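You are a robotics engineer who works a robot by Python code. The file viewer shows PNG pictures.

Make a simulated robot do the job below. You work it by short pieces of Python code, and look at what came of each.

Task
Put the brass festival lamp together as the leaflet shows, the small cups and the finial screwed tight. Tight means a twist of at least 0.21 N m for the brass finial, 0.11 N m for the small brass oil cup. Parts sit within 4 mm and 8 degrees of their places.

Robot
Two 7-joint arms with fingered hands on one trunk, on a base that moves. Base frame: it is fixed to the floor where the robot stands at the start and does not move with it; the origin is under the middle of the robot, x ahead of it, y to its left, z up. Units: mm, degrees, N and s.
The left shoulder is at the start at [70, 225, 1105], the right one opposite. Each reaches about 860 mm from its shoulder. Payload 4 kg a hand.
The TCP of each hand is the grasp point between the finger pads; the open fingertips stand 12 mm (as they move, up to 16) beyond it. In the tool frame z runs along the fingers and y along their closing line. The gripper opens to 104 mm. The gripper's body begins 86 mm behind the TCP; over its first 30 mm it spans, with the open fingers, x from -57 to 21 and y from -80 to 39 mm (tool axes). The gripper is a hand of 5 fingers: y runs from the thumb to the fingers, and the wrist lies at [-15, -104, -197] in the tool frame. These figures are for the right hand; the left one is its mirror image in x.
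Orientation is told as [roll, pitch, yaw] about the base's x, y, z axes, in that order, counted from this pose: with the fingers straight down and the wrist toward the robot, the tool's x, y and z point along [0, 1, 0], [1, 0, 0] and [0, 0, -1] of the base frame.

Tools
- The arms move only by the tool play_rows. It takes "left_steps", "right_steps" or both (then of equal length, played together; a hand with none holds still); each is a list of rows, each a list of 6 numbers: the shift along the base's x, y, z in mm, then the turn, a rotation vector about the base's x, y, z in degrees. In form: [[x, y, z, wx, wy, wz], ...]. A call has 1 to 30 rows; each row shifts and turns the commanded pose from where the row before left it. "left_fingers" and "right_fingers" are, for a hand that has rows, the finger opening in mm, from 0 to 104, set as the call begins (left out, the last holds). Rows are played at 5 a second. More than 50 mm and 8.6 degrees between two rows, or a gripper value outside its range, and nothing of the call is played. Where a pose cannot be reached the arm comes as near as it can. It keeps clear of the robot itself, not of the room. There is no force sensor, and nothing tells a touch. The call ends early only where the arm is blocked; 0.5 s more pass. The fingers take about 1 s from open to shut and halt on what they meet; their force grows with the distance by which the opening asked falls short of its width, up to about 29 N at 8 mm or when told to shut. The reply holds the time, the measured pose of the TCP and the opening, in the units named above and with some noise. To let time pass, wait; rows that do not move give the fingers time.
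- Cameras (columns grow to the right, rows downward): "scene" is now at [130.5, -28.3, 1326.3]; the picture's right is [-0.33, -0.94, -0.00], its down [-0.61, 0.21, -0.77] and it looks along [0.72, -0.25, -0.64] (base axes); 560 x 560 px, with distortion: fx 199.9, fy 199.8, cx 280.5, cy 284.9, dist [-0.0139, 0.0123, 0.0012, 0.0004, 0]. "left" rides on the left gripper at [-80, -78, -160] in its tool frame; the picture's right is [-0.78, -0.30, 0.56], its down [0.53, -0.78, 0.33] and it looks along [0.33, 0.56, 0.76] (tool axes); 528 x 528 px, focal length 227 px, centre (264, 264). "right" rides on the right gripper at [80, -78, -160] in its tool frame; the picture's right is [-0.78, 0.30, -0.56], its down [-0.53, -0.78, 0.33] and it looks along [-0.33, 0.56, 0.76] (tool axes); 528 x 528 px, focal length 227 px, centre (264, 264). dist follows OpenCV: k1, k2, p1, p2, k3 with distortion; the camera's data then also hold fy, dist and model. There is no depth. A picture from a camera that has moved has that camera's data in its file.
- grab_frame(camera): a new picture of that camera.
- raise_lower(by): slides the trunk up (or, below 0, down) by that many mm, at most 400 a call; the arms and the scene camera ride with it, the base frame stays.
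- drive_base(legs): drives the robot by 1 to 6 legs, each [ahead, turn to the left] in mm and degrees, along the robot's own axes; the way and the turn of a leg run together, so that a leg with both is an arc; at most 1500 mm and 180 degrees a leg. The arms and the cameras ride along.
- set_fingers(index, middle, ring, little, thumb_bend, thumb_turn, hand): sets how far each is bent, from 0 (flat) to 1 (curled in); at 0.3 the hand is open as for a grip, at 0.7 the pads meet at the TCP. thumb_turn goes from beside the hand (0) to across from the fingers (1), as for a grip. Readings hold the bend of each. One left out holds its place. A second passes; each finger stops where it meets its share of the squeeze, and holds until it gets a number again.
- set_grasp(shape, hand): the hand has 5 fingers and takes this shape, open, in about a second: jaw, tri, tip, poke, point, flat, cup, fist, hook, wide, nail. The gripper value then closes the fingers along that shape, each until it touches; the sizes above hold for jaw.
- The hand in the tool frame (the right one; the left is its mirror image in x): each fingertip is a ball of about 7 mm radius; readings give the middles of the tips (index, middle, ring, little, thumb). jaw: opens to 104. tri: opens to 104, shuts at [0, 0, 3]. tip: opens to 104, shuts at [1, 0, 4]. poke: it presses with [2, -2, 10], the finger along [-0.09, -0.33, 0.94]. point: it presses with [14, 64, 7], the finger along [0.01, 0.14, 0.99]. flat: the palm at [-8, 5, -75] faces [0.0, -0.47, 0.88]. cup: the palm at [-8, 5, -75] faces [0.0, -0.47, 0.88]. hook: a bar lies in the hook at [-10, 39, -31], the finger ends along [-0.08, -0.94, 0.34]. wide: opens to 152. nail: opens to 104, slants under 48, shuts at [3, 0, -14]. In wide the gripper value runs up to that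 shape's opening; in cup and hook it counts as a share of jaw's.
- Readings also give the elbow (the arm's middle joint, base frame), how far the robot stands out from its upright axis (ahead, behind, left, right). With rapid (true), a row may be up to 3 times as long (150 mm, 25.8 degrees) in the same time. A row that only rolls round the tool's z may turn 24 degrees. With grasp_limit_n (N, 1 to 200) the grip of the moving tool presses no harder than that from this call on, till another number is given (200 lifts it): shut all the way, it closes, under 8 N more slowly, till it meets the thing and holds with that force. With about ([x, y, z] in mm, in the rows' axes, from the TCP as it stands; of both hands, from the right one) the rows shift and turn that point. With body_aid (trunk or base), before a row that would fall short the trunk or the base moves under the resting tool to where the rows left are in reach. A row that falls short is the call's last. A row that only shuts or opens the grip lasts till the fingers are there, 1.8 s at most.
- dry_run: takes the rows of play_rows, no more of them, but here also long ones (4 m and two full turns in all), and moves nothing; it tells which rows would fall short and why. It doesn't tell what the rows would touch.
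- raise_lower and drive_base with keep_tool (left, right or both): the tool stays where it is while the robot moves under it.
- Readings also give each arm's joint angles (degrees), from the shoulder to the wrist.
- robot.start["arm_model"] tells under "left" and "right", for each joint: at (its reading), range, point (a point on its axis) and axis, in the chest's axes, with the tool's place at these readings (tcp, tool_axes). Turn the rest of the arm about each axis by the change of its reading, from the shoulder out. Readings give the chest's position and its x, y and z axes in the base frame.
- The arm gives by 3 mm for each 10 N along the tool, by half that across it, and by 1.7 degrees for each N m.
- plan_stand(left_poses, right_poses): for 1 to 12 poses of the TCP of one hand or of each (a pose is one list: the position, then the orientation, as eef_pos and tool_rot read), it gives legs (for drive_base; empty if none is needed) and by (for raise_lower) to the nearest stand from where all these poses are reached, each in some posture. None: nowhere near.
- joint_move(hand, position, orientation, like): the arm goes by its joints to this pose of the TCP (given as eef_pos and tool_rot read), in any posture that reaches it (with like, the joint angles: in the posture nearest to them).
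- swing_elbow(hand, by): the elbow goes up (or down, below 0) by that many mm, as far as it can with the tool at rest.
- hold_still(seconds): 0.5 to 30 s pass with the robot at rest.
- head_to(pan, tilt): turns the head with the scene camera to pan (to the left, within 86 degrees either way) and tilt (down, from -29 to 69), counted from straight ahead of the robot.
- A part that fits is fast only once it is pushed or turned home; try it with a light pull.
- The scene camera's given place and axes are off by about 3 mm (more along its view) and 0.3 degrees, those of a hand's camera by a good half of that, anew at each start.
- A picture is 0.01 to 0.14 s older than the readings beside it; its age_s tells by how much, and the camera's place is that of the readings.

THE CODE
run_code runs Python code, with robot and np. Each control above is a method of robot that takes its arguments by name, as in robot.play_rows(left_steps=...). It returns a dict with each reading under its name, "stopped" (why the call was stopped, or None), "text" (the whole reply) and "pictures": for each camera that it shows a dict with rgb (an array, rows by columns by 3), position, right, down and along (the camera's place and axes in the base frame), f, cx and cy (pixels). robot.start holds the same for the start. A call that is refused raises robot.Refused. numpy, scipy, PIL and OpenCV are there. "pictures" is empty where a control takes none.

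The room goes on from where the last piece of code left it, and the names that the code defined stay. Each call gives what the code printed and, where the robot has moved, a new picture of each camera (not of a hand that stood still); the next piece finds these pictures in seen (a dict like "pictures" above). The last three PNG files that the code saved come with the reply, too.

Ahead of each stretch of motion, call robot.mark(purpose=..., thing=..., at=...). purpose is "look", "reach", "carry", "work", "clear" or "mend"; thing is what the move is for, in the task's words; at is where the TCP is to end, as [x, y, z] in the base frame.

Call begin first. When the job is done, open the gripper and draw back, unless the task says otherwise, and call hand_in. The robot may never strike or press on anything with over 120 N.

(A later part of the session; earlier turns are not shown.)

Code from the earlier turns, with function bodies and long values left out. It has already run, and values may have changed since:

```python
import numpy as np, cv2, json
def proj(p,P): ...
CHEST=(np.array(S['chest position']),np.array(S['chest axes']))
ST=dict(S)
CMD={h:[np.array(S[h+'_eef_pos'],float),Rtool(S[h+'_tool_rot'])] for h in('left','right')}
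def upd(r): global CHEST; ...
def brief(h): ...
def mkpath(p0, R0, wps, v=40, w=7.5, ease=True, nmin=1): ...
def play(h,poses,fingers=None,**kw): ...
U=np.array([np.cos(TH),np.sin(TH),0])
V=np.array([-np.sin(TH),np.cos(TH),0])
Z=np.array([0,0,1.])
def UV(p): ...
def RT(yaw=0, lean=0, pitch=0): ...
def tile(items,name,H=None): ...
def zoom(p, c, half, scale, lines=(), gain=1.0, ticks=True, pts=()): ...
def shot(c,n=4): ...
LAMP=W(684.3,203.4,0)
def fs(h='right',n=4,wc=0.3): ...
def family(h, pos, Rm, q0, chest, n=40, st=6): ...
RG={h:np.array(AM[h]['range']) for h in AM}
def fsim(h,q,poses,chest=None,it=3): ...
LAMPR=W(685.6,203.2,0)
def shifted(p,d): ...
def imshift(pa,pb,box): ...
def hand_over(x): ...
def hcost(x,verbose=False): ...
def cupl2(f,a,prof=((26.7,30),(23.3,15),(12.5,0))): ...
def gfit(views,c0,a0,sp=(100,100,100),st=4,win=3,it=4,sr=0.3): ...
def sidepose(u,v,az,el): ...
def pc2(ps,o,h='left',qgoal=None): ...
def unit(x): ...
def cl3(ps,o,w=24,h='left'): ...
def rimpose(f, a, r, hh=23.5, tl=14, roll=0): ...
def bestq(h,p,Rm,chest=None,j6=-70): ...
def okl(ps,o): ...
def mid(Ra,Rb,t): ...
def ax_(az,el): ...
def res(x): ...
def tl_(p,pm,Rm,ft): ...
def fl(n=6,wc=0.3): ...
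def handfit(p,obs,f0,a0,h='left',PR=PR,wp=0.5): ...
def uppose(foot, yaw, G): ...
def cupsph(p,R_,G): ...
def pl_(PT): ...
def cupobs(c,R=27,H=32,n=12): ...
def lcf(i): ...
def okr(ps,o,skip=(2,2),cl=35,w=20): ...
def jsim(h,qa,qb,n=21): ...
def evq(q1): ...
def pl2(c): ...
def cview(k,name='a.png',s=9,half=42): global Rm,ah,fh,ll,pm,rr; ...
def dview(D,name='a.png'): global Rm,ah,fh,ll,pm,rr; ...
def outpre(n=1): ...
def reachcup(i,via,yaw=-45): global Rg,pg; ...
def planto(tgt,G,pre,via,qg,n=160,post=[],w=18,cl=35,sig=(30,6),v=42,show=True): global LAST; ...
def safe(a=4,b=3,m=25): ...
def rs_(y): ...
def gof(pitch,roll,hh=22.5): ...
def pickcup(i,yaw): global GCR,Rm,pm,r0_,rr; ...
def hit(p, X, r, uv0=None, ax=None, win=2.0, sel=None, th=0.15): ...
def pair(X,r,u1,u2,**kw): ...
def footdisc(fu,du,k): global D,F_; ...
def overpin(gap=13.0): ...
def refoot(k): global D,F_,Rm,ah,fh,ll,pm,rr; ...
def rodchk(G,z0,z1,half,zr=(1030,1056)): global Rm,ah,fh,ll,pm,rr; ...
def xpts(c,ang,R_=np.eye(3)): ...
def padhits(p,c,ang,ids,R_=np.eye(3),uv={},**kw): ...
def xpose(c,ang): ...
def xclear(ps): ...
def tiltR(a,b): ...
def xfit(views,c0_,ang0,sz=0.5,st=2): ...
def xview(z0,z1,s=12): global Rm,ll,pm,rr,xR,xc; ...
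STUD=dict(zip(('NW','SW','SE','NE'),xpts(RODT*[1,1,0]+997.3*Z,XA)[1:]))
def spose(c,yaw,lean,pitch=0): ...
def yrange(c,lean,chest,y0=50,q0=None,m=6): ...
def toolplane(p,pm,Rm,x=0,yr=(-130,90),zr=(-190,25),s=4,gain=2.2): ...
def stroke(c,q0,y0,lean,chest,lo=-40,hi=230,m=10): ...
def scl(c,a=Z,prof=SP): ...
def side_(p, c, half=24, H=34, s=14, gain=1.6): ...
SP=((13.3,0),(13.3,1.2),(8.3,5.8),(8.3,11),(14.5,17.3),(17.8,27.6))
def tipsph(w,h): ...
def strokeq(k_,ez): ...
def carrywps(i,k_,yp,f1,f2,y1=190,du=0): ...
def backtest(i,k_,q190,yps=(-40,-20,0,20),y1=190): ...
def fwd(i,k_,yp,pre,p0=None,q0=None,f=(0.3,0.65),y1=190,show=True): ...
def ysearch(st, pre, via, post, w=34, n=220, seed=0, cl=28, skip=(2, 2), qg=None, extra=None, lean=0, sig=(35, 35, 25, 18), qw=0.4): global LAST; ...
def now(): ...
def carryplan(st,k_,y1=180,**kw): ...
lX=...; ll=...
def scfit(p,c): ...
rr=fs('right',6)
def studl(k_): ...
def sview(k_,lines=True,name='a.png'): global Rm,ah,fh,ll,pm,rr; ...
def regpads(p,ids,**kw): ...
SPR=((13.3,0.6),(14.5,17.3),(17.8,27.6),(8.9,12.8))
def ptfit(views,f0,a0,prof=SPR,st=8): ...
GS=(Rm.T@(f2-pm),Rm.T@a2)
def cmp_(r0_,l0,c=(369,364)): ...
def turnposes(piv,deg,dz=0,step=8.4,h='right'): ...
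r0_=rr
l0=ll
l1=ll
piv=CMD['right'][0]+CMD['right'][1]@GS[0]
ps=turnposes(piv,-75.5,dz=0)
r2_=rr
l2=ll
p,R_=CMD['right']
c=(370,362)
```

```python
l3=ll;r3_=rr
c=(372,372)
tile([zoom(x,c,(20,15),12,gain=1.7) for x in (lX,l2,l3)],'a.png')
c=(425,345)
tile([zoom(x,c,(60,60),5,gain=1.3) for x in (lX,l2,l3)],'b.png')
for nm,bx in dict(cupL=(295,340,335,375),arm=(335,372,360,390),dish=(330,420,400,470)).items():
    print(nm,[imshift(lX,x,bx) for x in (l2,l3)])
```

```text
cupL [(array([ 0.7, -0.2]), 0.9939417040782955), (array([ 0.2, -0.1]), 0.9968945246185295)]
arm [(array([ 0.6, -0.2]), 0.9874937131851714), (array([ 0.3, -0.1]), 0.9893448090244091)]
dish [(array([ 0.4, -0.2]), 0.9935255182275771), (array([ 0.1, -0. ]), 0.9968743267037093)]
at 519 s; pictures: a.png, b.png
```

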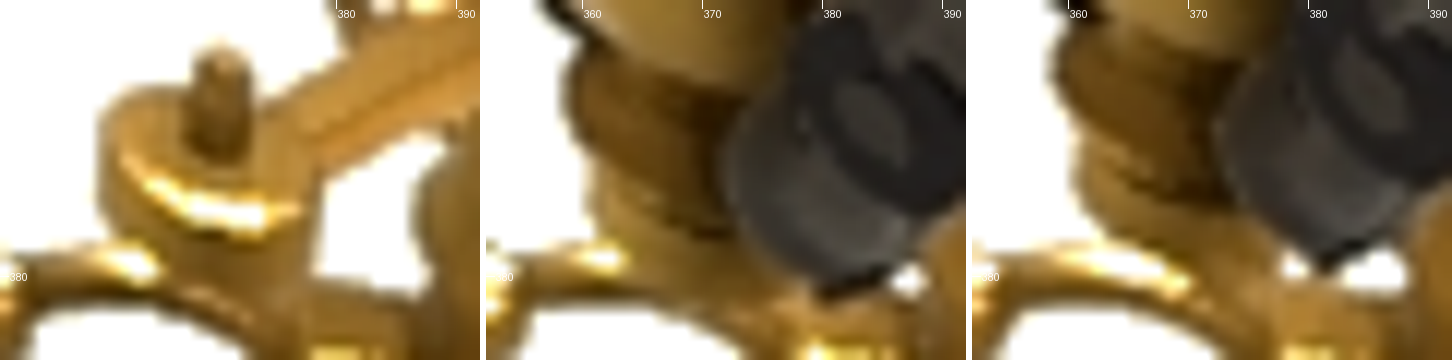

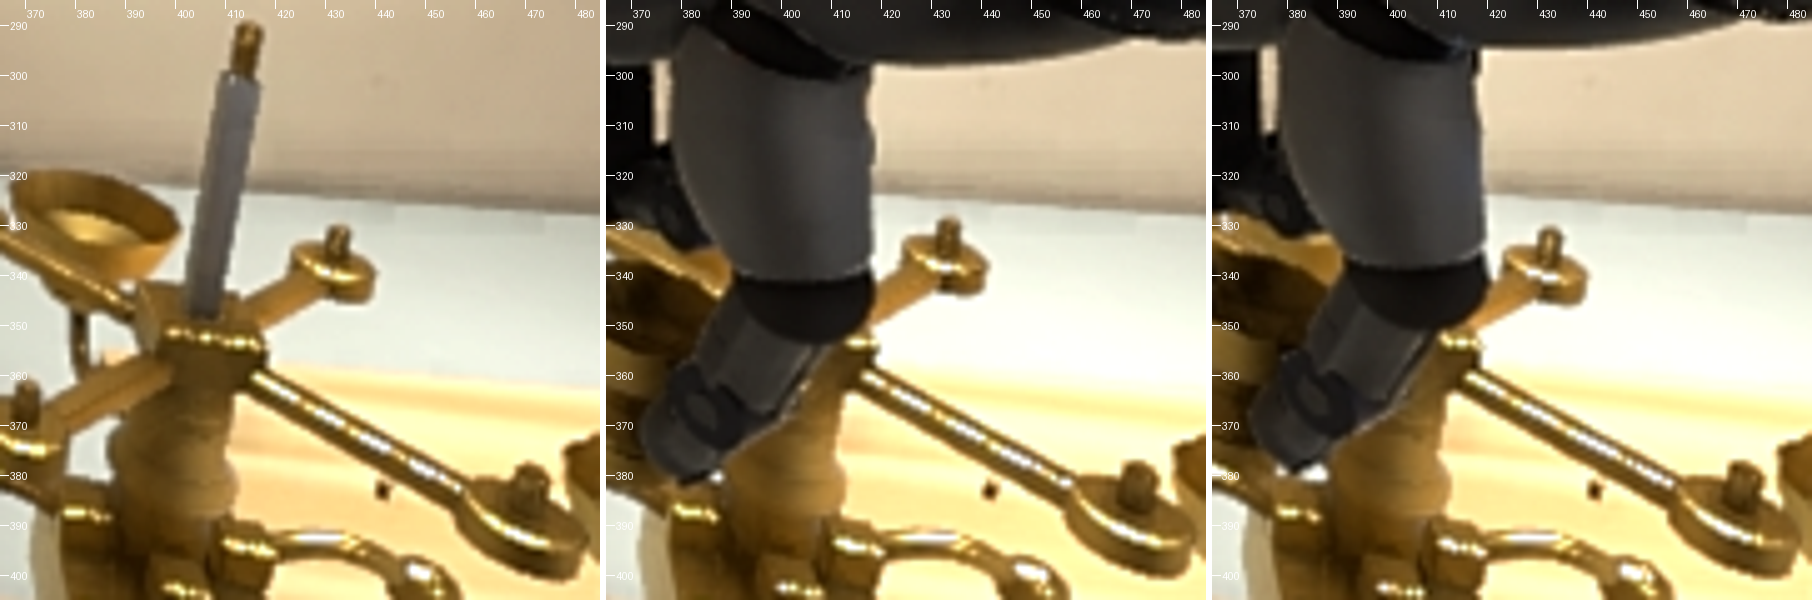

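```python
def yawnow(h='right'):
    y=CMD[h][1][:,1];return (np.degrees(np.arctan2(y[1],y[0]))+11.8+90)%360-90
def ramp(a,b,step):
    d=abs(b-a);n=int(np.ceil(d/step))+1;inc=np.ones(n);inc[0]=inc[-1]=0.5;return a+(b-a)*np.cumsum(inc)/inc.sum()
def vpose(c,yaw):  # tool upright, TCP on the screw's axis
    return (np.array(c,float),RT(yaw,0))
SAX={k:STUD[k].copy() for k in STUD}
SAX['NW']=STUD['NW']+0.2*U+0.7*V
gap=3.3
y_=yawnow();print(y_)
c=SAX['NW']+(gap+10.8)*Z
print(UV(c-CMD['right'][0]))
p0,R0=CMD['right']
first=mkpath(p0,R0,[vpose(c,y_+15)],w=8.3,ease=False)
ps=[(p0,R0)]+first+[vpose(c,y) for y in ramp(y_+15,193,20)[0:]]
o=fsim('right',now()[2],ps);print(o[-1][0].round(),o[-1][2],len(ps))
robot.mark(purpose='reach',thing='small brass oil cup',at=c.round().tolist())
play('right',ps,32);brief('right')
def look2(k,gap_,prev=None,c=(370,362)):
    global rr,ll
    rr=fs('right',6);ll=shifted(shot('left',8),LAMPR-LAMP)
    ln=scl(SAX[k]+gap_*Z,Z,((11.5,0.6),SP[4],SP[5]))+studl(k)
    tile([zoom(rr,(256,307),(36,34),11,gain=1.5,lines=ln),zoom(ll,SAX[k]+12*Z,(27,27),14,gain=1.4,lines=ln)],'b.png')
    print('t',ST['t'],np.round(ST['right_fingertips'],1)[[0,4]].tolist(),'tcp-axis',UV(rr['tool'][0]-SAX[k]))
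look2('NW',gap)
```

```text
25.539746802307135
[-1.6 -0.3 -0.9]
[  66.    8.  -72.   62.   98. -103. -106.] 0.005401029012654637 12
right t 523.1 pos [683.2, 119.4, 1003.6] rot [0.0, -0.3, -178.6] w 33.2 q [67.1, 8.0, -73.8, 62.0, 99.7, -101.8, -105.9] err [-1.1  0.1 -0.8] [-0.   0.3  0.2] stopped None
t 523.1 [[-0.5, 23.7, 4.1], [-0.3, -23.3, 3.1]] tcp-axis [-0.9 -0.3 13.4]
at 523 s; pictures: scene, right, b.png
```

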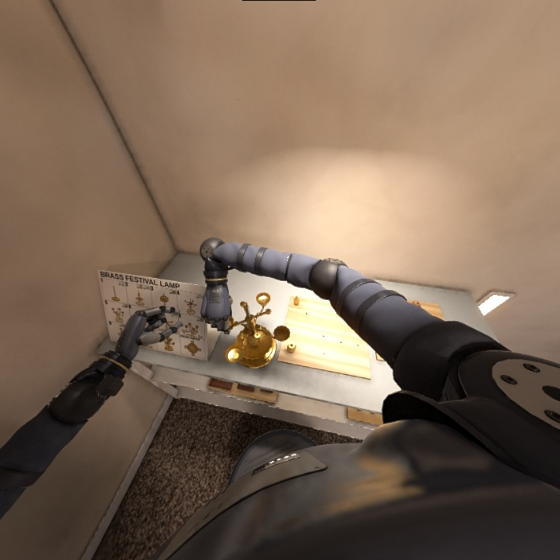

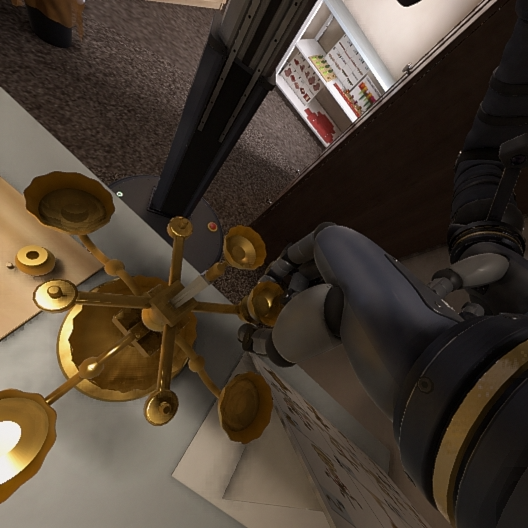

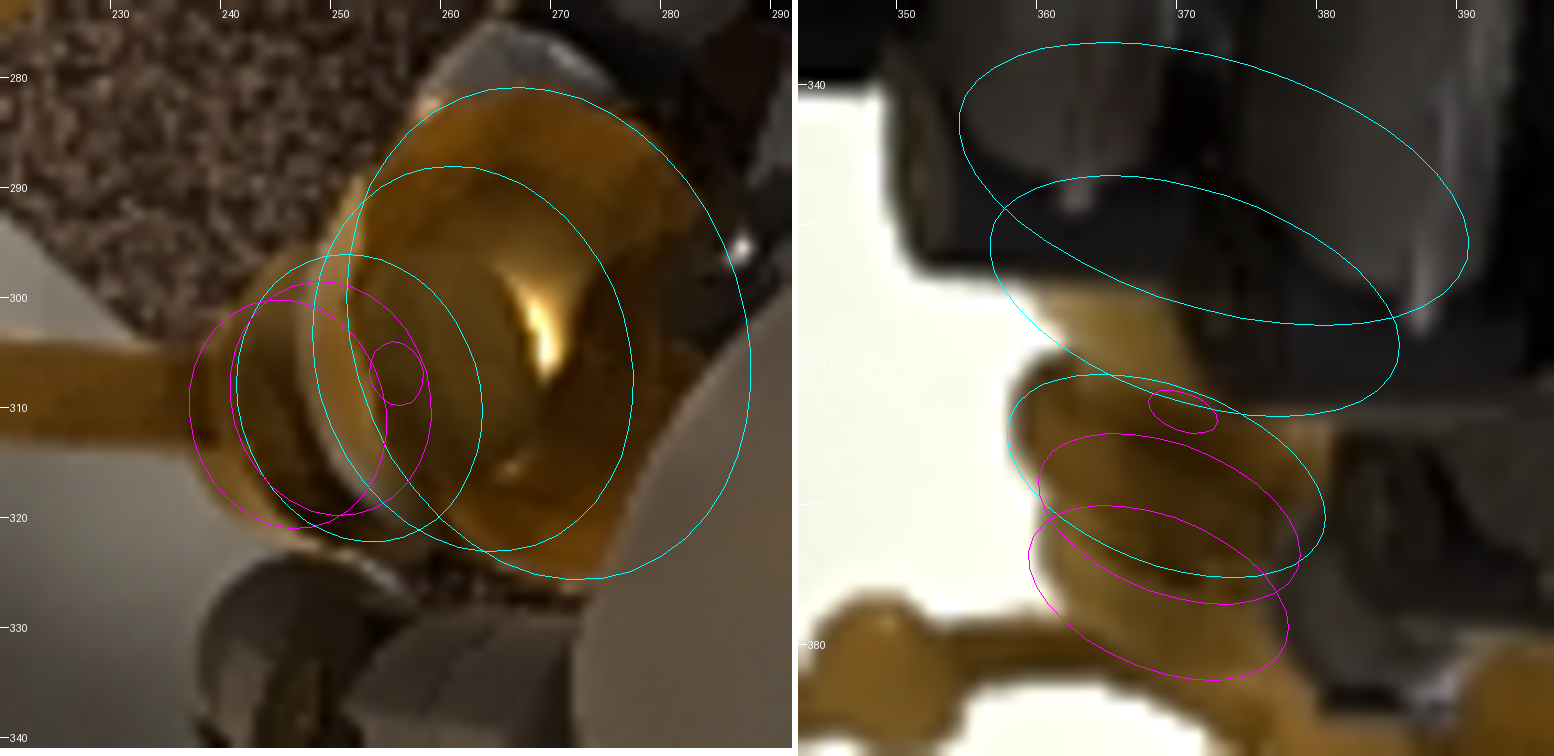

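```python
LREF=[ll];RREF=[rr]
def shutrow(lim,h='right',w=0):
    r=upd(robot.play_rows(**{h+'_steps':[[0]*6],h+'_fingers':w},grasp_limit_n=lim));return r
c=CMD['right'][0].copy()
robot.mark(purpose='work',thing='small brass oil cup',at=c.round().tolist())
shutrow(10);brief('right');print(np.round(ST['right_fingertips'],1)[[0,4]].tolist())
ra=fs('right',6);la=shifted(shot('left',8),LAMPR-LAMP)
ys=ramp(193,22,13)
ps=[vpose(c-0.6*Z*(193-y)/171,y) for y in ys]
play('right',ps);brief('right')
look2('NW',3.5)
tile([zoom(ra,(258,305),(30,28),11,gain=2.0),zoom(rr,(258,305),(30,28),11,gain=2.0)],'a.png')
```

```text
right t 525.3 pos [683.5, 119.4, 1003.5] rot [0.1, -0.3, -178.7] w 19.7 q [67.0, 8.0, -73.7, 61.9, 99.6, -101.9, -105.9] err [-0.8  0.1 -0.9] [-0.1  0.3  0.1] stopped None
[[0.3, 16.5, 4.3], [0.8, -14.7, 2.5]]
right t 528.8 pos [684.1, 118.5, 1003.8] rot [0.6, -0.2, 10.3] w 19.6 q [43.2, 13.4, -65.4, 109.5, 9.0, -105.3, 75.9] err [-0.2 -0.8  0. ] [ 0.6 -0.1  0.1] stopped None
t 528.8 [[-0.3, 15.2, 1.9], [-0.5, -15.0, 1.6]] tcp-axis [ 0.  -0.4 13.8]
at 529 s; pictures: scene, right, b.png, a.png
```

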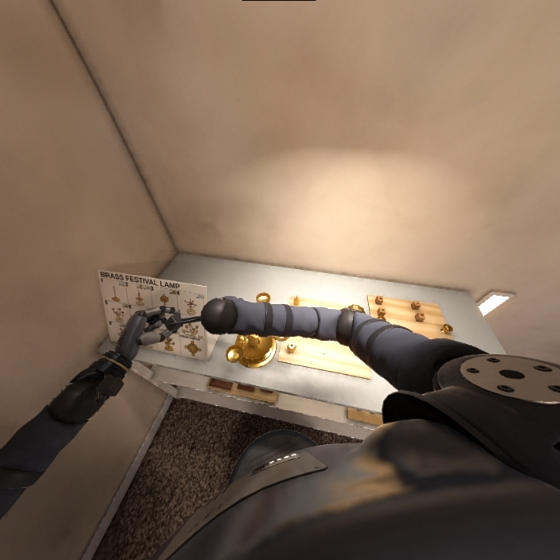

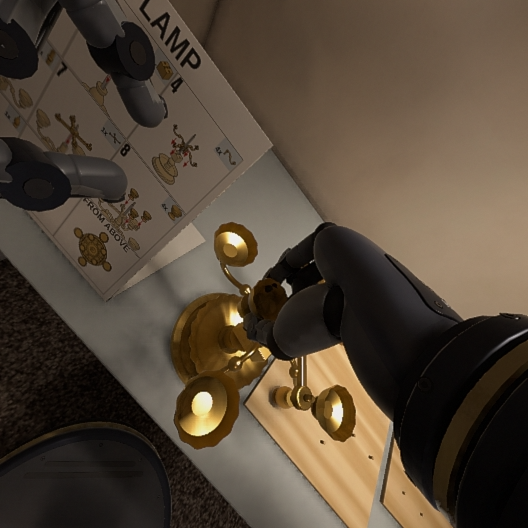

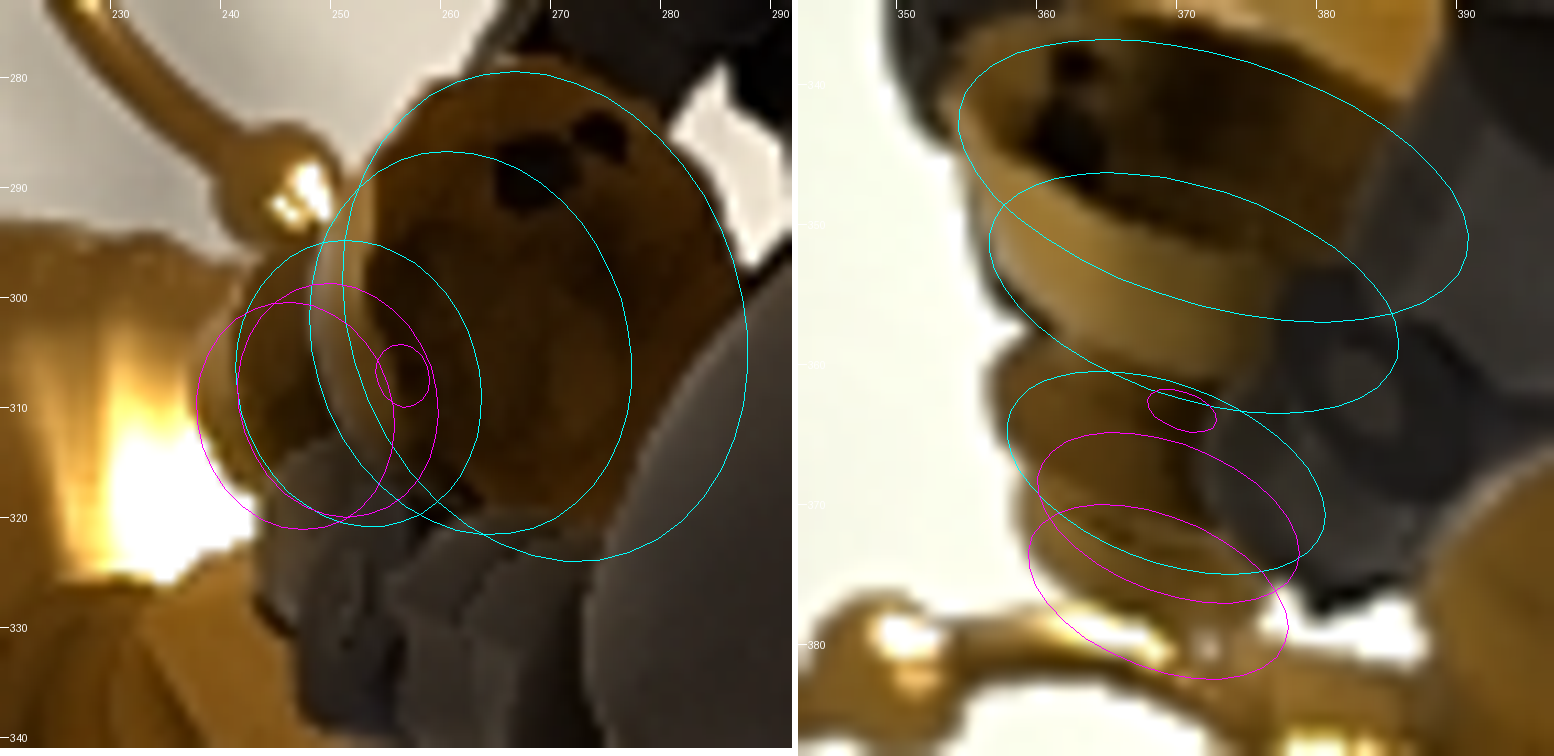

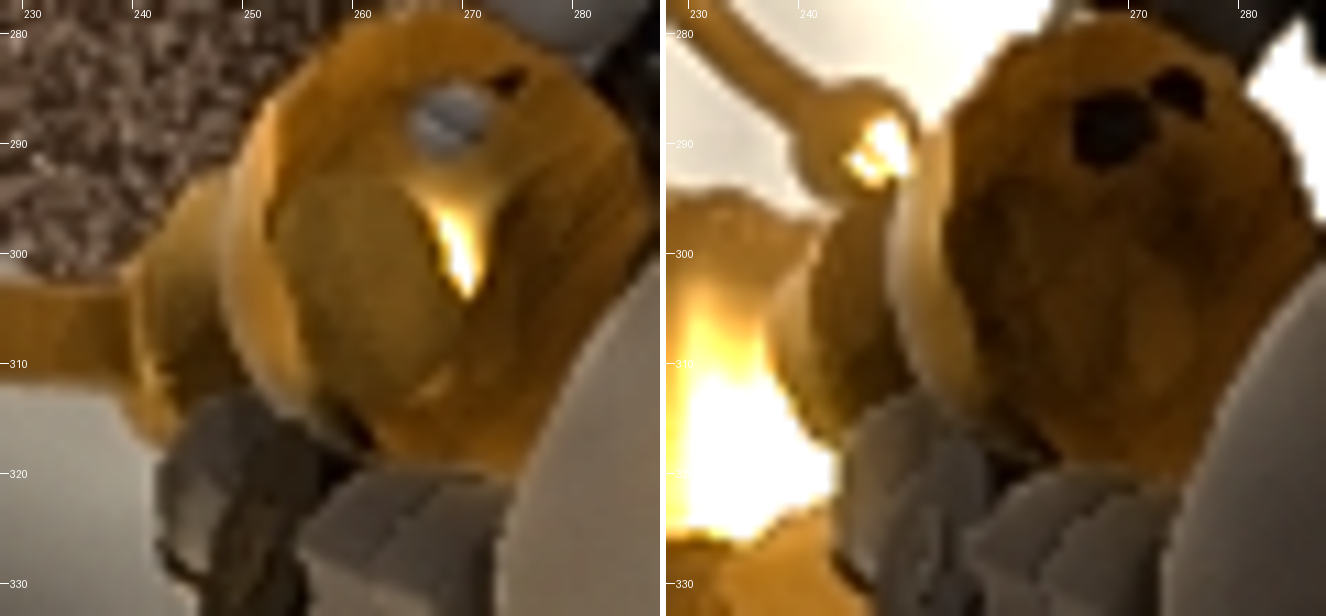

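```python
l4=ll
def lampshift(x,ref=None):
    ref=ref or lX;out={}
    for nm,bx in dict(cupL=(295,340,335,375),dish=(330,420,400,470),foot=(330,470,380,520),padSE=(420,326,444,348),padSW=(452,372,486,404)).items():
        try:s,cc=imshift(ref,x,bx);out[nm]=(np.round(s,1).tolist(),round(cc,2))
        except Exception as e:out[nm]=None
    return out
print(lampshift(l4));print(lampshift(la));print(lampshift(LREF[0]))
c=(372,368)
tile([zoom(x,c,(18,20),11,gain=1.7) for x in (lX,LREF[0],la,l4)],'a.png')
c=(425,345)
tile([zoom(x,c,(60,60),5,gain=1.3) for x in (lX,l3,l4)],'b.png')
```

```text
{'cupL': ([0.0, 0.0], 1.0), 'dish': ([0.0, 0.2], 1.0), 'foot': ([-1.9, -2.4], 0.94), 'padSE': ([0.6, 1.3], 0.98), 'padSW': ([-0.3, -0.4], 0.97)}
{'cupL': ([0.1, 0.2], 0.6), 'dish': ([0.0, -0.1], 0.99), 'foot': None, 'padSE': ([-1.4, -0.5], 0.92), 'padSW': ([0.4, 0.4], 0.96)}
{'cupL': ([0.1, 0.2], 0.61), 'dish': ([-0.0, 0.0], 1.0), 'foot': None, 'padSE': ([0.1, -0.0], 0.93), 'padSW': ([0.2, 0.2], 0.98)}
at 529 s; pictures: a.png, b.png
```

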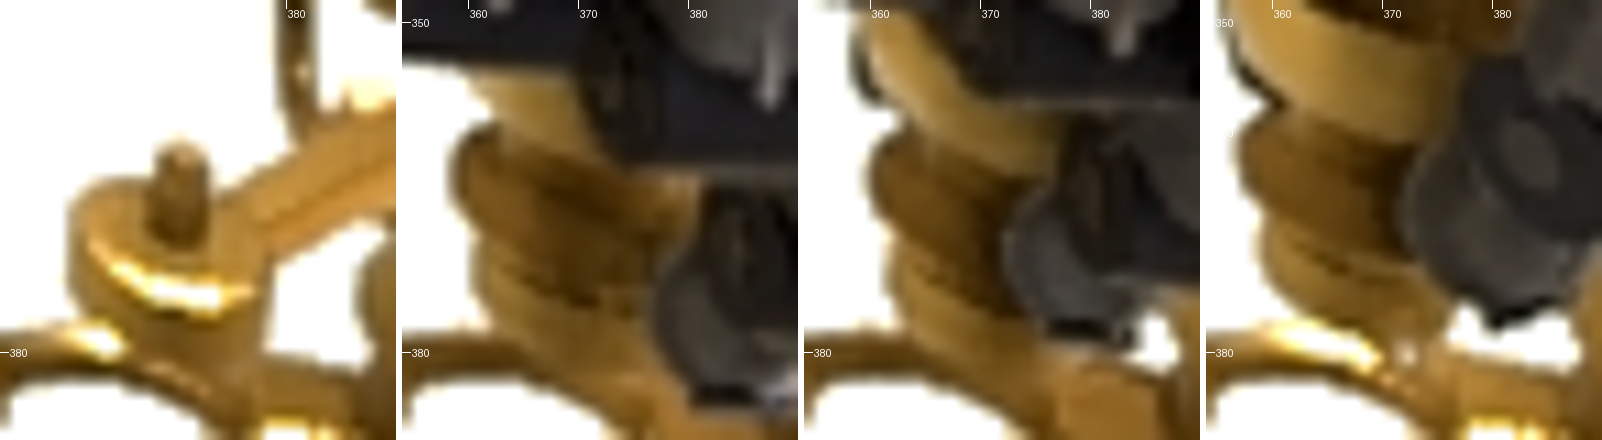

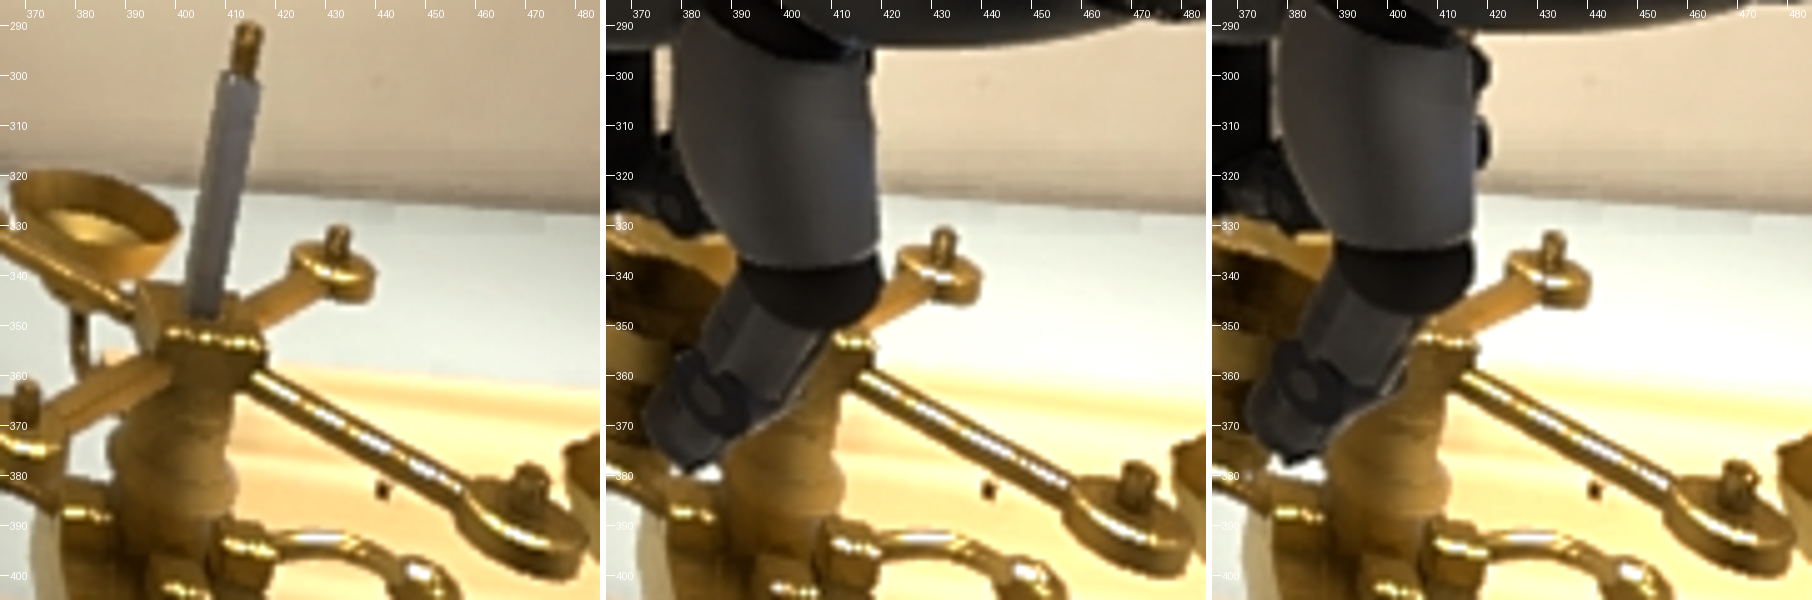

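```python
def sil(p,y0,y1,x0,x1,thr=0.5):
    B=p['rgb'][...,2].astype(float);out=[]
    for y in range(y0,y1):
        row=B[y,x0:x1];hi=row[:3].mean();lo=np.sort(row)[:4].mean();t=lo+thr*(hi-lo)
        i=np.argmax(row<t)
        out.append(x0+i-1+(row[i-1]-t)/(row[i-1]-row[i])+0.5 if i>0 else np.nan)
    return np.array(out)
np.set_printoptions(linewidth=220,suppress=True,precision=1)
print(np.arange(356,379)*1.0)
for nm,x in (('bare',lX),('l0  ',l0),('l1  ',l1),('l2  ',l2),('l3  ',l3),('ref ',LREF[0]),('la  ',la),('l4  ',l4)):print(sil(x,356,379,350,368),nm)
c=(370,368)
def enh(p,c,half,scale):
    q=dict(p);a=p['rgb'].astype(float);g=a[...,0]*.6+a[...,1]*.4;g=np.clip((g-25)/(150-25),0,1)**0.9*255;q['rgb']=np.dstack([g]*3);return zoom(q,c,half,scale)
tile([enh(x,c,(15,15),16) for x in (l1,l2,LREF[0],l4)],'a.png')
```

```text
[356. 357. 358. 359. 360. 361. 362. 363. 364. 365. 366. 367. 368. 369. 370. 371. 372. 373. 374. 375. 376. 377. 378.]
[  nan   nan   nan   nan 351.1   nan 367.2 365.1 362.7 361.6 360.8 360.3 360.3 360.3 360.2 360.2 360.1 360.1 360.4 360.9 361.5 363.4 353.2] bare
[359.1 359.9 360.8 361.1 359.6 358.4 358.2 357.7 357.6 357.7 357.9 358.1 358.7 359.6 360.2 360.2 359.8 359.7 359.7 360.1 360.4   nan 351.4] l0  
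[352.9   nan   nan   nan   nan 351.2 351.4 353.  352.  352.  352.4 352.9 353.6 355.  359.5 359.4 359.1 359.1 359.4 360.  360.4 362.8 354.1] l1  
[356.1 356.4 357.  358.2 359.5 359.3 358.7 358.4 358.4 358.3 358.5 358.9 359.2 360.  360.7 360.8 360.7 360.4 360.4 361.  361.4 362.8 353.8] l2  
[357.4 358.7 359.7 359.6 359.  358.6 358.5 358.4 358.9 359.3 360.  360.5 361.  360.7 360.6 360.4 360.5 360.9 361.2 362.2 363.2 365.4 353.2] l3  
[360.7 361.8 362.1 360.3 359.3 358.7 358.4 358.3 358.3 358.4 358.7 359.3 360.1 360.6 360.4 360.3 360.3 360.3 360.4 360.9 361.6   nan   nan] ref 
[358.9 359.6 362.3 362.3 361.  360.3 359.9 359.7 359.6 359.8 360.1 360.4 361.4 362.  361.8 361.6 361.4 361.3 361.4 362.  362.4   nan 351.2] la  
[357.9 359.2 358.3 357.3 356.7 356.6 356.7 356.9 357.1 357.5 358.5 359.1 359.  358.8 358.7 358.8 359.2 359.4 360.2 361.3 362.5 364.6 353.1] l4
at 529 s; pictures: a.png
```

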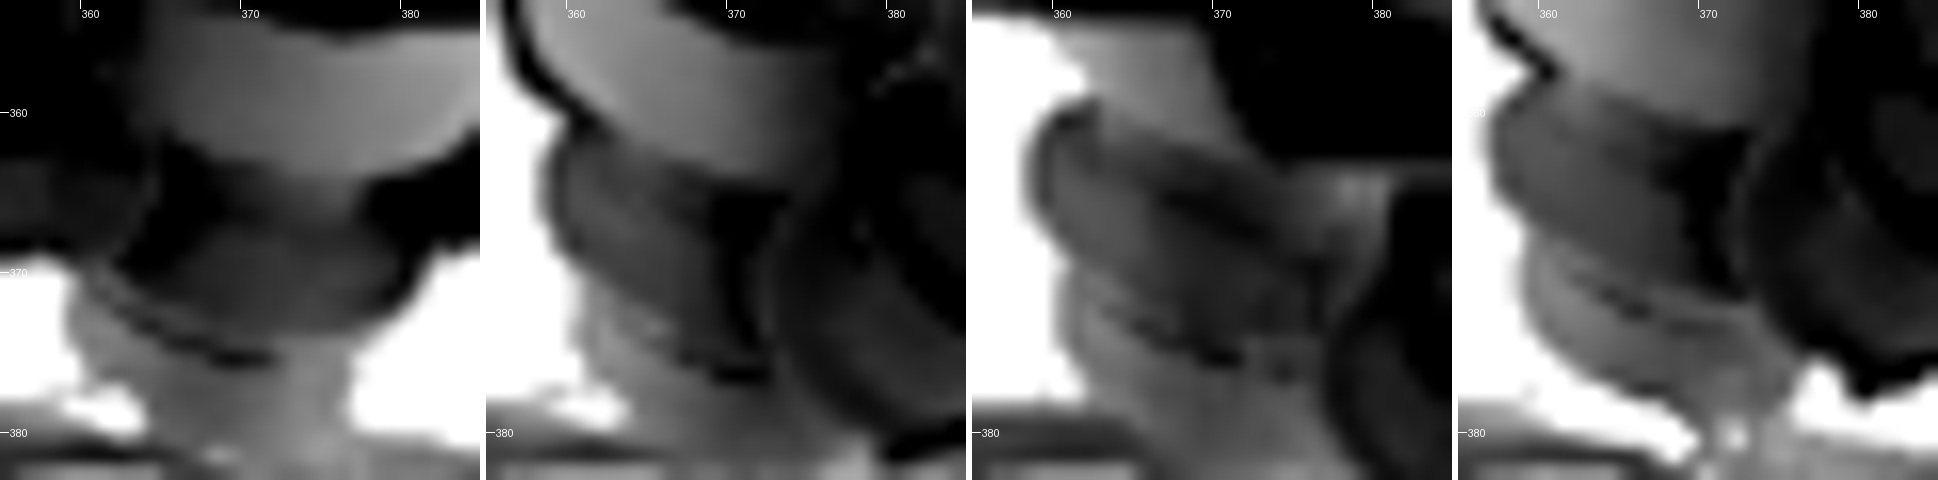

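```python
def match(pa,pb,box,rng=4.0,st=0.1,ch=None):
    x0,y0,x1,y1=box;f=lambda p:np.sqrt(p['rgb'].astype(np.float32)+5)
    A=f(pa)[y0:y1,x0:x1];B=f(pb);best=None
    def sc(dx,dy):
        M=np.float32([[1,0,x0+dx],[0,1,y0+dy]]);b=cv2.warpAffine(B,M,(x1-x0,y1-y0),flags=cv2.INTER_CUBIC|cv2.WARP_INVERSE_MAP)
        a=A-A.mean((0,1));b=b-b.mean((0,1));return (a*b).sum()/np.sqrt((a*a).sum()*(b*b).sum())
    g=np.arange(-rng,rng+.01,0.5);s=max((sc(x,y),x,y) for x in g for y in g)
    g=np.arange(-.5,.51,0.0625);s=max((sc(s[1]+x,s[2]+y),s[1]+x,s[2]+y) for x in g for y in g)
    return np.round([s[1],s[2]],2).tolist(),round(float(s[0]),3)
for nm,x in (('l0',l0),('l2',l2),('ref',LREF[0]),('la',la),('l4',l4)):
    print(nm,'bowl',match(l3,x,(362,354,371,363)),'foot',match(l3,x,(355,360,365,367)),'pad',match(l3,x,(357,369,369,376)))
def polar(p,f,a,r0,r1,h,n=360,e0=None):
    e1=unit(np.cross(a,e0 if e0 is not None else V));e2=np.cross(a,e1);th=np.radians(np.arange(n)*360/n);rs=np.linspace(r0,r1,40)
    P=f+h*a+rs[:,None,None]*(np.cos(th)[None,:,None]*e1+np.sin(th)[None,:,None]*e2);uv=proj(p,P.reshape(-1,3)).reshape(len(rs),n,2)-0.5
    return cv2.remap(p['rgb'].astype(np.float32),uv[...,0].astype(np.float32),uv[...,1].astype(np.float32),cv2.INTER_CUBIC)
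tile([zoom(x,(268,302),(24,28),10,gain=2.3) for x in (r2_,RREF[0],ra,rr)],'a.png')
```

```text
l0 bowl ([-1.12, 3.19], 0.845) foot ([-1.0, 2.38], 0.997) pad ([-1.0, 1.75], 0.967)
l2 bowl ([-0.56, 2.88], 0.966) foot ([-0.25, 2.56], 0.995) pad ([-0.12, 1.44], 0.971)
ref bowl ([-0.38, 2.19], 0.875) foot ([-0.31, 1.44], 0.995) pad ([-0.31, 1.12], 0.994)
la bowl ([1.06, 2.56], 0.866) foot ([1.06, 1.69], 0.998) pad ([0.88, 1.5], 0.988)
l4 bowl ([-2.12, -0.94], 0.965) foot ([-2.0, -0.5], 0.997) pad ([-1.81, -0.88], 0.995)
at 529 s; pictures: a.png
```

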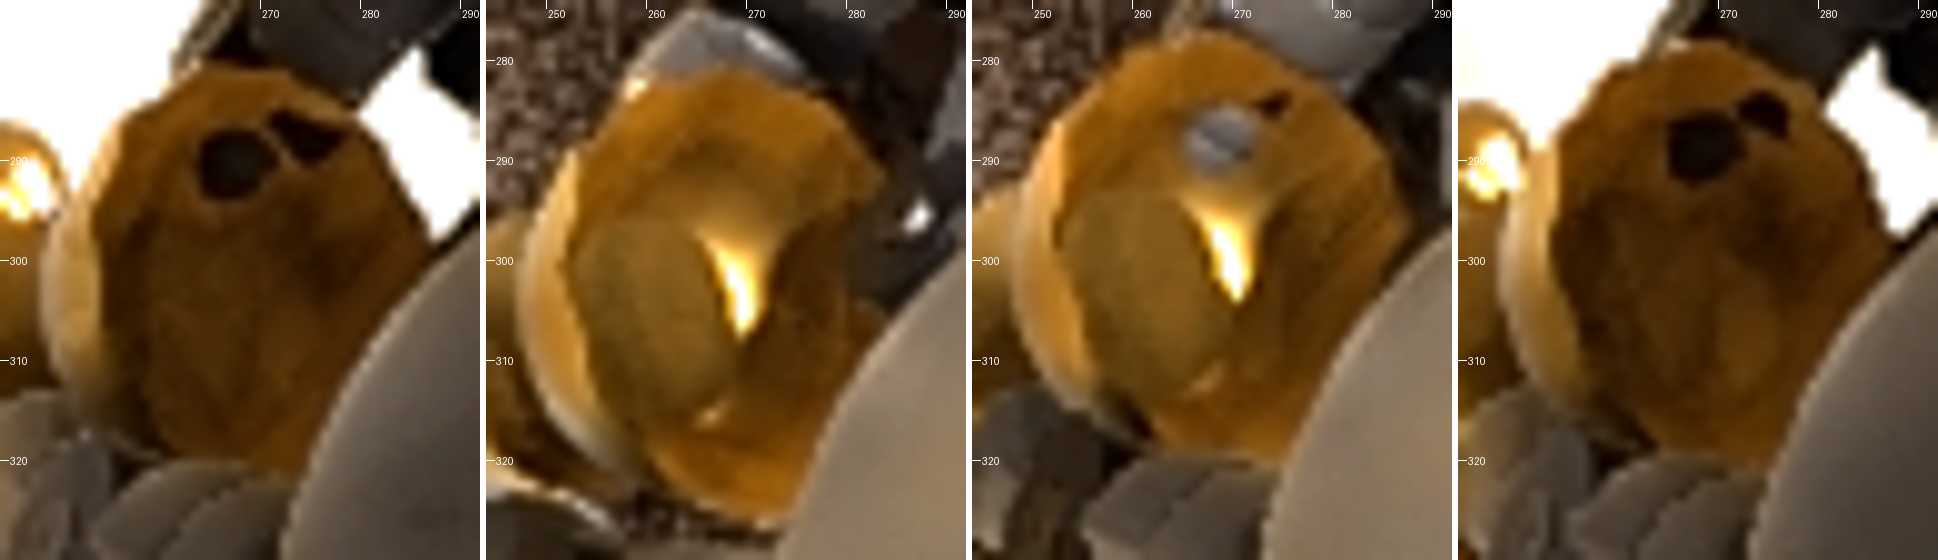

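```python
def back(k,zt,y1=195,w=32,st=22):
    c=SAX[k]+zt*Z;p0,R0=CMD['right'];y_=yawnow()
    ys=ramp(y_,y1,st)
    ps=[(p0,R0)]+[vpose(c,y) for y in ys]
    robot.mark(purpose='reach',thing='small brass oil cup',at=c.round().tolist())
    play('right',ps,w);brief('right')
back('NW',13.0,193)
look2('NW',3.5);LREF.append(ll);RREF.append(rr)
def adv(a,b):print('bowl',match(a,b,(361,355,369,363)),'foot',match(a,b,(355,360,365,368)),'pad',match(a,b,(357,370,369,377)),'lamp',lampshift(b,a))
adv(LREF[0],LREF[-1])
tile([enh(x,(370,368),(15,15),16) for x in LREF[-4:]],'a.png')
```

```text
right t 532.2 pos [683.4, 118.8, 1003.2] rot [0.0, -0.1, -178.9] w 32.4 q [67.5, 8.2, -74.6, 62.0, 100.3, -101.1, -105.8] err [-0.9 -0.5 -0.1] [-0.   0.1 -0.1] stopped None
t 532.2 [[0.8, 23.7, 4.3], [-0.1, -24.1, 2.5]] tcp-axis [-0.5 -0.4 13.2]
bowl ([-1.75, 0.06], 0.983) foot ([-1.69, 0.12], 0.996) pad ([-1.69, -0.31], 0.993) lamp {'cupL': ([-0.2, 0.0], 1.0), 'dish': ([-0.3, 0.0], 1.0), 'foot': ([-0.3, -0.1], 0.97), 'padSE': ([0.3, 0.6], 0.98), 'padSW': ([-0.9, 0.6], 0.96)}
at 532 s; pictures: scene, right, b.png, a.png
```

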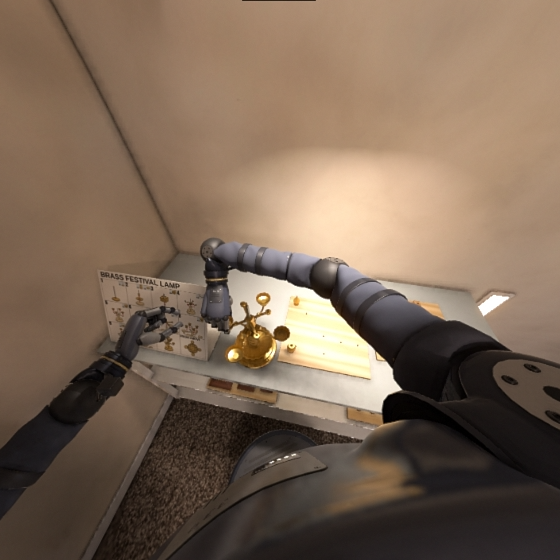

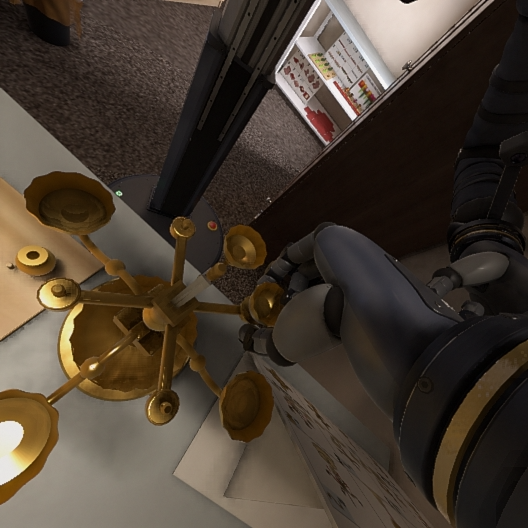

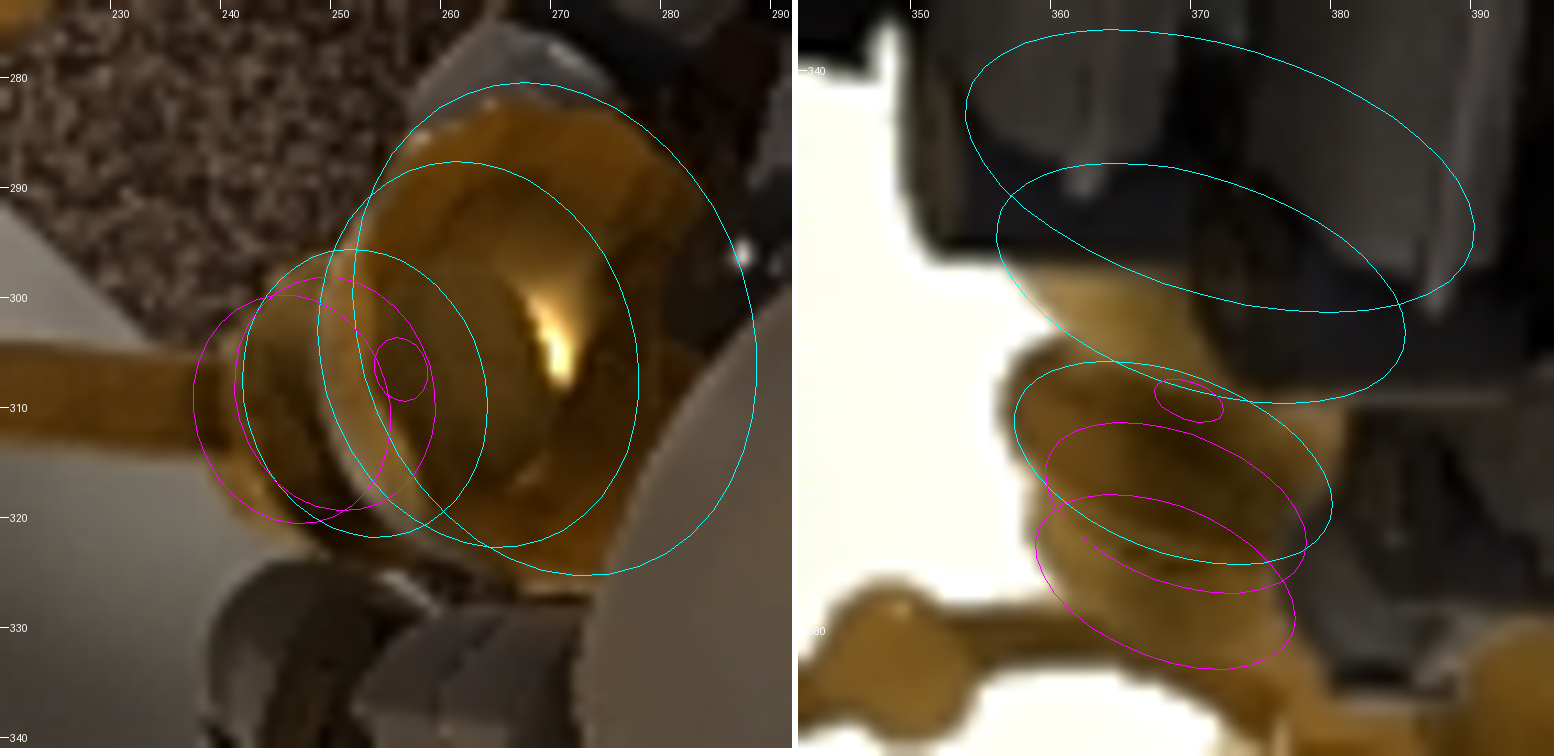

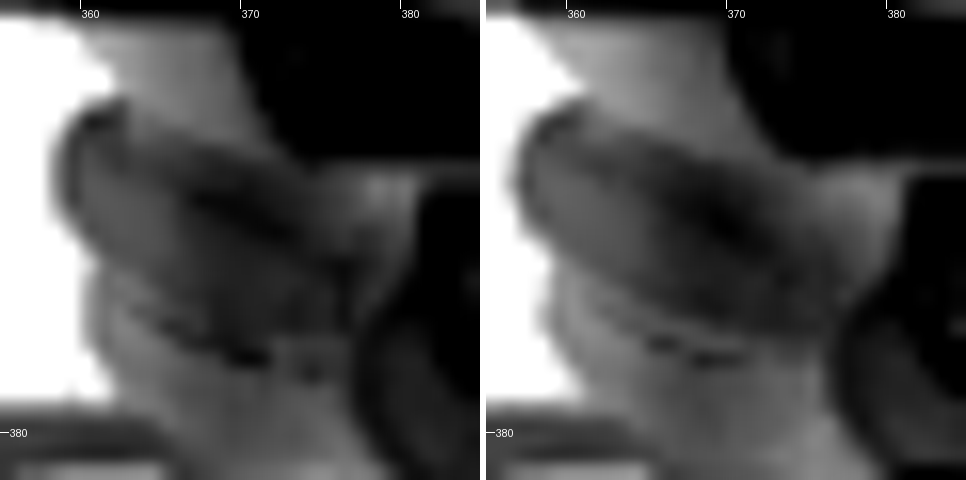

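```python
print(CHEST[0],ST['trunk travel left (down, up)'],ST['right_elbow'],ST["right joints allow a turn about the tool's z of"])
def srange(k_,q0,y0,chest,m=6,lo=-120,hi=300,zt=12):
    c=STUD[k_]+zt*Z;rg=RG['right'];out={}
    for sg in(1,-1):
        ys=np.arange(y0,(hi if sg>0 else lo),5*sg);o=fsim('right',q0,[vpose(c,y) for y in ys],chest)
        for y,(q,pts,e) in zip(ys,o):
            mm=np.minimum(q-rg[:,0],rg[:,1]-q);mm[3]-=10
            if e>0.5 or mm.min()<m or q[5]>-20:break
            out[int(y)]=(q,pts)
    return out
P_=vpose(STUD['NW']+12*Z,90)
for dz in (0,55,110):
    ch=(CHEST[0]+dz*Z,CHEST[1])
    q0=fsim('right',now()[2],[vpose(STUD['NW']+12*Z,y) for y in range(193,85,-5)]+[P_],ch,it=8)[-1][0]
    fam=[t for t in family('right',*P_,q0,ch,st=8) if t[0][0]<130 and t[0][2]<0]
    for t in fam[::2]:
        s=srange('NW',t[0],90,ch)
        if s:a,b=min(s),max(s);print(dz,'elbow',t[1][3].round(),'range',a,b,b-a,s[a][0].round(),s[b][0].round())
```

```text
[ 232.7  -50.4 1332.7] [-828.0, 112.0] [675.8, -150.7, 1211.8] [250.0, -80.0]
0 elbow [ 703. -154. 1165.] range 20 210 190 [  45.   13.  -67.  109.   10. -107.   79.] [  71.    4.  -80.   57.  100. -107. -121.]
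0 elbow [ 722. -153. 1201.] range 15 220 205 [  52.   14.  -75.  107.   17. -108.   91.] [  74.    1.  -88.   55.  104. -108. -131.]
0 elbow [ 735. -147. 1238.] range 10 235 225 [  59.   14.  -82.  106.   24. -108.  102.] [  78.   -2.  -96.   54.  105. -109. -144.]
0 elbow [ 743. -138. 1275.] range 5 250 245 [  65.   13.  -88.  104.   32. -108.  112.] [  82.   -4. -103.   56.  105. -109. -156.]
0 elbow [ 747. -125. 1312.] range 0 260 260 [  71.   11.  -94.  102.   39. -107.  121.] [  84.   -6. -109.   58.  105. -107. -164.]
0 elbow [ 745. -108. 1348.] range -10 95 105 [  75.    8.  -98.   98.   48. -108.  132.] [  97.   26. -124.  106.   65.  -25.   34.]
0 elbow [ 739.  -89. 1380.] range -20 90 110 [  79.    5. -101.   94.   56. -109.  142.] [ 101.   24. -129.  107.   55.  -24.   52.]
0 elbow [ 692. -153. 1148.] range 20 210 190 [  41.   12.  -63.  109.    6. -107.   75.] [  69.    3.  -77.   57.   97. -109. -121.]
0 elbow [ 666. -147. 1114.] range 20 200 180 [  34.    8.  -56.  109.   -2. -107.   66.] [  64.    5.  -68.   60.   93. -108. -112.]
0 elbow [ 635. -136. 1084.] range 15 190 175 [  27.    1.  -49.  107.  -13. -109.   60.] [  59.    6.  -59.   63.   87. -108. -103.]
0 elbow [ 600. -119. 1059.] range 10 180 170 [  22.   -7.  -42.  106.  -25. -108.   54.] [  54.    6.  -50.   67.   80. -109.  -94.]
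0 elbow [ 562.  -97. 1041.] range 0 165 165 [  17.  -17.  -36.  102.  -40. -107.   53.] [  46.    5.  -39.   74.   71. -108.  -82.]
0 elbow [ 524.  -70. 1030.] range 25 150 125 [ 11. -17. -30. 110. -31. -95.  26.] [  39.    2.  -28.   82.   60. -108.  -72.]
0 elbow [ 486.  -41. 1029.] range 55 130 75 [ 10. -17. -20. 113. -10. -91.  -7.] [  30.   -4.  -17.   92.   43. -108.  -62.]
55 elbow [ 685. -158. 1192.] range 5 230 225 [  34.    6.  -62.   99.   -5. -108.   84.] [  69.   -4.  -88.   47.   93. -109. -144.]
55 elbow [ 706. -155. 1225.] range 5 250 245 [  41.    9.  -70.   99.    4. -108.   92.] [  73.   -6.  -98.   49.   94. -109. -159.]
55 elbow [ 723. -147. 1259.] range 5 255 250 [  47.   11.  -77.   99.   12. -107.   99.] [  75.   -7. -104.   50.   97. -107. -163.]
55 elbow [ 735. -135. 1293.] range 0 255 255 [  53.   11.  -83.   97.   19. -108.  109.] [  77.   -8. -109.   50.  102. -104. -163.]
55 elbow [ 742. -120. 1327.] range -5 255 260 [  58.    9.  -89.   95.   27. -108.  118.] [  79.   -9. -113.   50.  106. -102. -164.]
55 elbow [ 744. -102. 1359.] range -10 95 105 [  63.    8.  -94.   93.   34. -108.  127.] [  90.   25. -125.  101.   56.  -22.   37.]
55 elbow [ 741.  -82. 1387.] range -15 90 105 [  67.    6.  -98.   91.   41. -107.  134.] [  92.   23. -128.  102.   45.  -23.   55.]
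55 elbow [ 672. -158. 1176.] range 5 225 220 [  31.    4.  -58.   99.   -9. -107.   79.] [  67.   -3.  -84.   47.   91. -109. -140.]
55 elbow [ 644. -154. 1146.] range 0 210 210 [  24.   -2.  -50.   97.  -21. -108.   74.] [  63.    0.  -73.   50.   88. -108. -127.]
55 elbow [ 610. -144. 1119.] range -10 200 210 [  19.  -11.  -42.   93.  -34. -108.   73.] [  58.    2.  -64.   53.   83. -108. -118.]
55 elbow [ 573. -128. 1097.] range -5 190 195 [  13.  -16.  -36.   95.  -42. -101.   62.] [  53.    3.  -54.   57.   76. -108. -110.]
55 elbow [ 535. -107. 1082.] range 15 180 165 [  7. -17. -30. 102. -37. -89.  39.] [  48.    2.  -44.   62.   69. -108. -102.]
55 elbow [ 496.  -81. 1075.] range 40 165 125 [  4. -16. -23. 107. -22. -81.  10.] [  40.    1.  -32.   69.   59. -108.  -91.]
55 elbow [ 459.  -51. 1076.] range 65 150 85 [  6. -17. -15. 108.  -3. -82. -20.] [  33.   -4.  -20.   77.   47. -108.  -83.]
110 elbow [ 666. -158. 1223.] range -15 250 265 [  25.   -4.  -53.   84.  -20. -108.   93.] [  66.  -11.  -96.   37.   85. -106. -166.]
110 elbow [ 689. -153. 1253.] range -10 250 260 [  31.    1.  -62.   86.  -10. -107.   97.] [  68.  -11. -102.   37.   91. -104. -166.]
110 elbow [ 708. -144. 1284.] range -10 250 260 [  37.    4.  -69.   86.   -1. -108.  104.] [  69.  -12. -107.   37.   97. -102. -166.]
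110 elbow [ 722. -130. 1314.] range -10 245 255 [  42.    6.  -76.   86.    8. -108.  110.] [  71.  -12. -111.   36.  104. -100. -163.]
110 elbow [ 731. -114. 1344.] range -15 95 110 [  47.    5.  -81.   84.   15. -109.  119.] [  76.   26. -115.   94.   53.  -25.   28.]
110 elbow [ 736.  -95. 1372.] range -15 90 105 [  52.    5.  -88.   84.   22. -107.  124.] [  79.   25. -120.   96.   43.  -25.   46.]
110 elbow [ 737.  -77. 1395.] range -25 90 115 [  55.    3.  -91.   79.   31. -109.  135.] [  84.   22. -127.   96.   38.  -22.   57.]
110 elbow [ 652. -159. 1209.] range -20 245 265 [  23.   -8.  -48.   82.  -26. -108.   92.] [  64.  -10.  -92.   36.   83. -107. -163.]
110 elbow [ 622. -156. 1182.] range -25 245 270 [  18.  -15.  -39.   79.  -38. -106.   89.] [  62.  -10.  -86.   36.   77. -109. -163.]
110 elbow [ 588. -148. 1159.] range -10 225 235 [ 12. -16. -35.  86. -42. -95.  72.] [  59.   -8.  -74.   35.   75. -108. -148.]
110 elbow [ 550. -133. 1140.] range 10 215 205 [  5. -16. -30.  94. -40. -82.  49.] [  56.   -7.  -64.   37.   70. -109. -140.]
110 elbow [ 512. -112. 1128.] range 30 200 170 [  1. -16. -24.  99. -29. -73.  24.] [  51.   -4.  -52.   43.   64. -108. -128.]
110 elbow [ 475.  -86. 1124.] range 50 190 140 [  1. -17. -17. 101. -14. -70.  -4.] [  46.   -4.  -40.   48.   57. -109. -120.]
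110 elbow [ 440.  -56. 1128.] range 75 175 100 [  5. -16. -11.  99.   5. -76. -34.] [  39.   -5.  -27.   56.   47. -109. -110.]
at 532 s; pictures: none, as the robot has not moved
```

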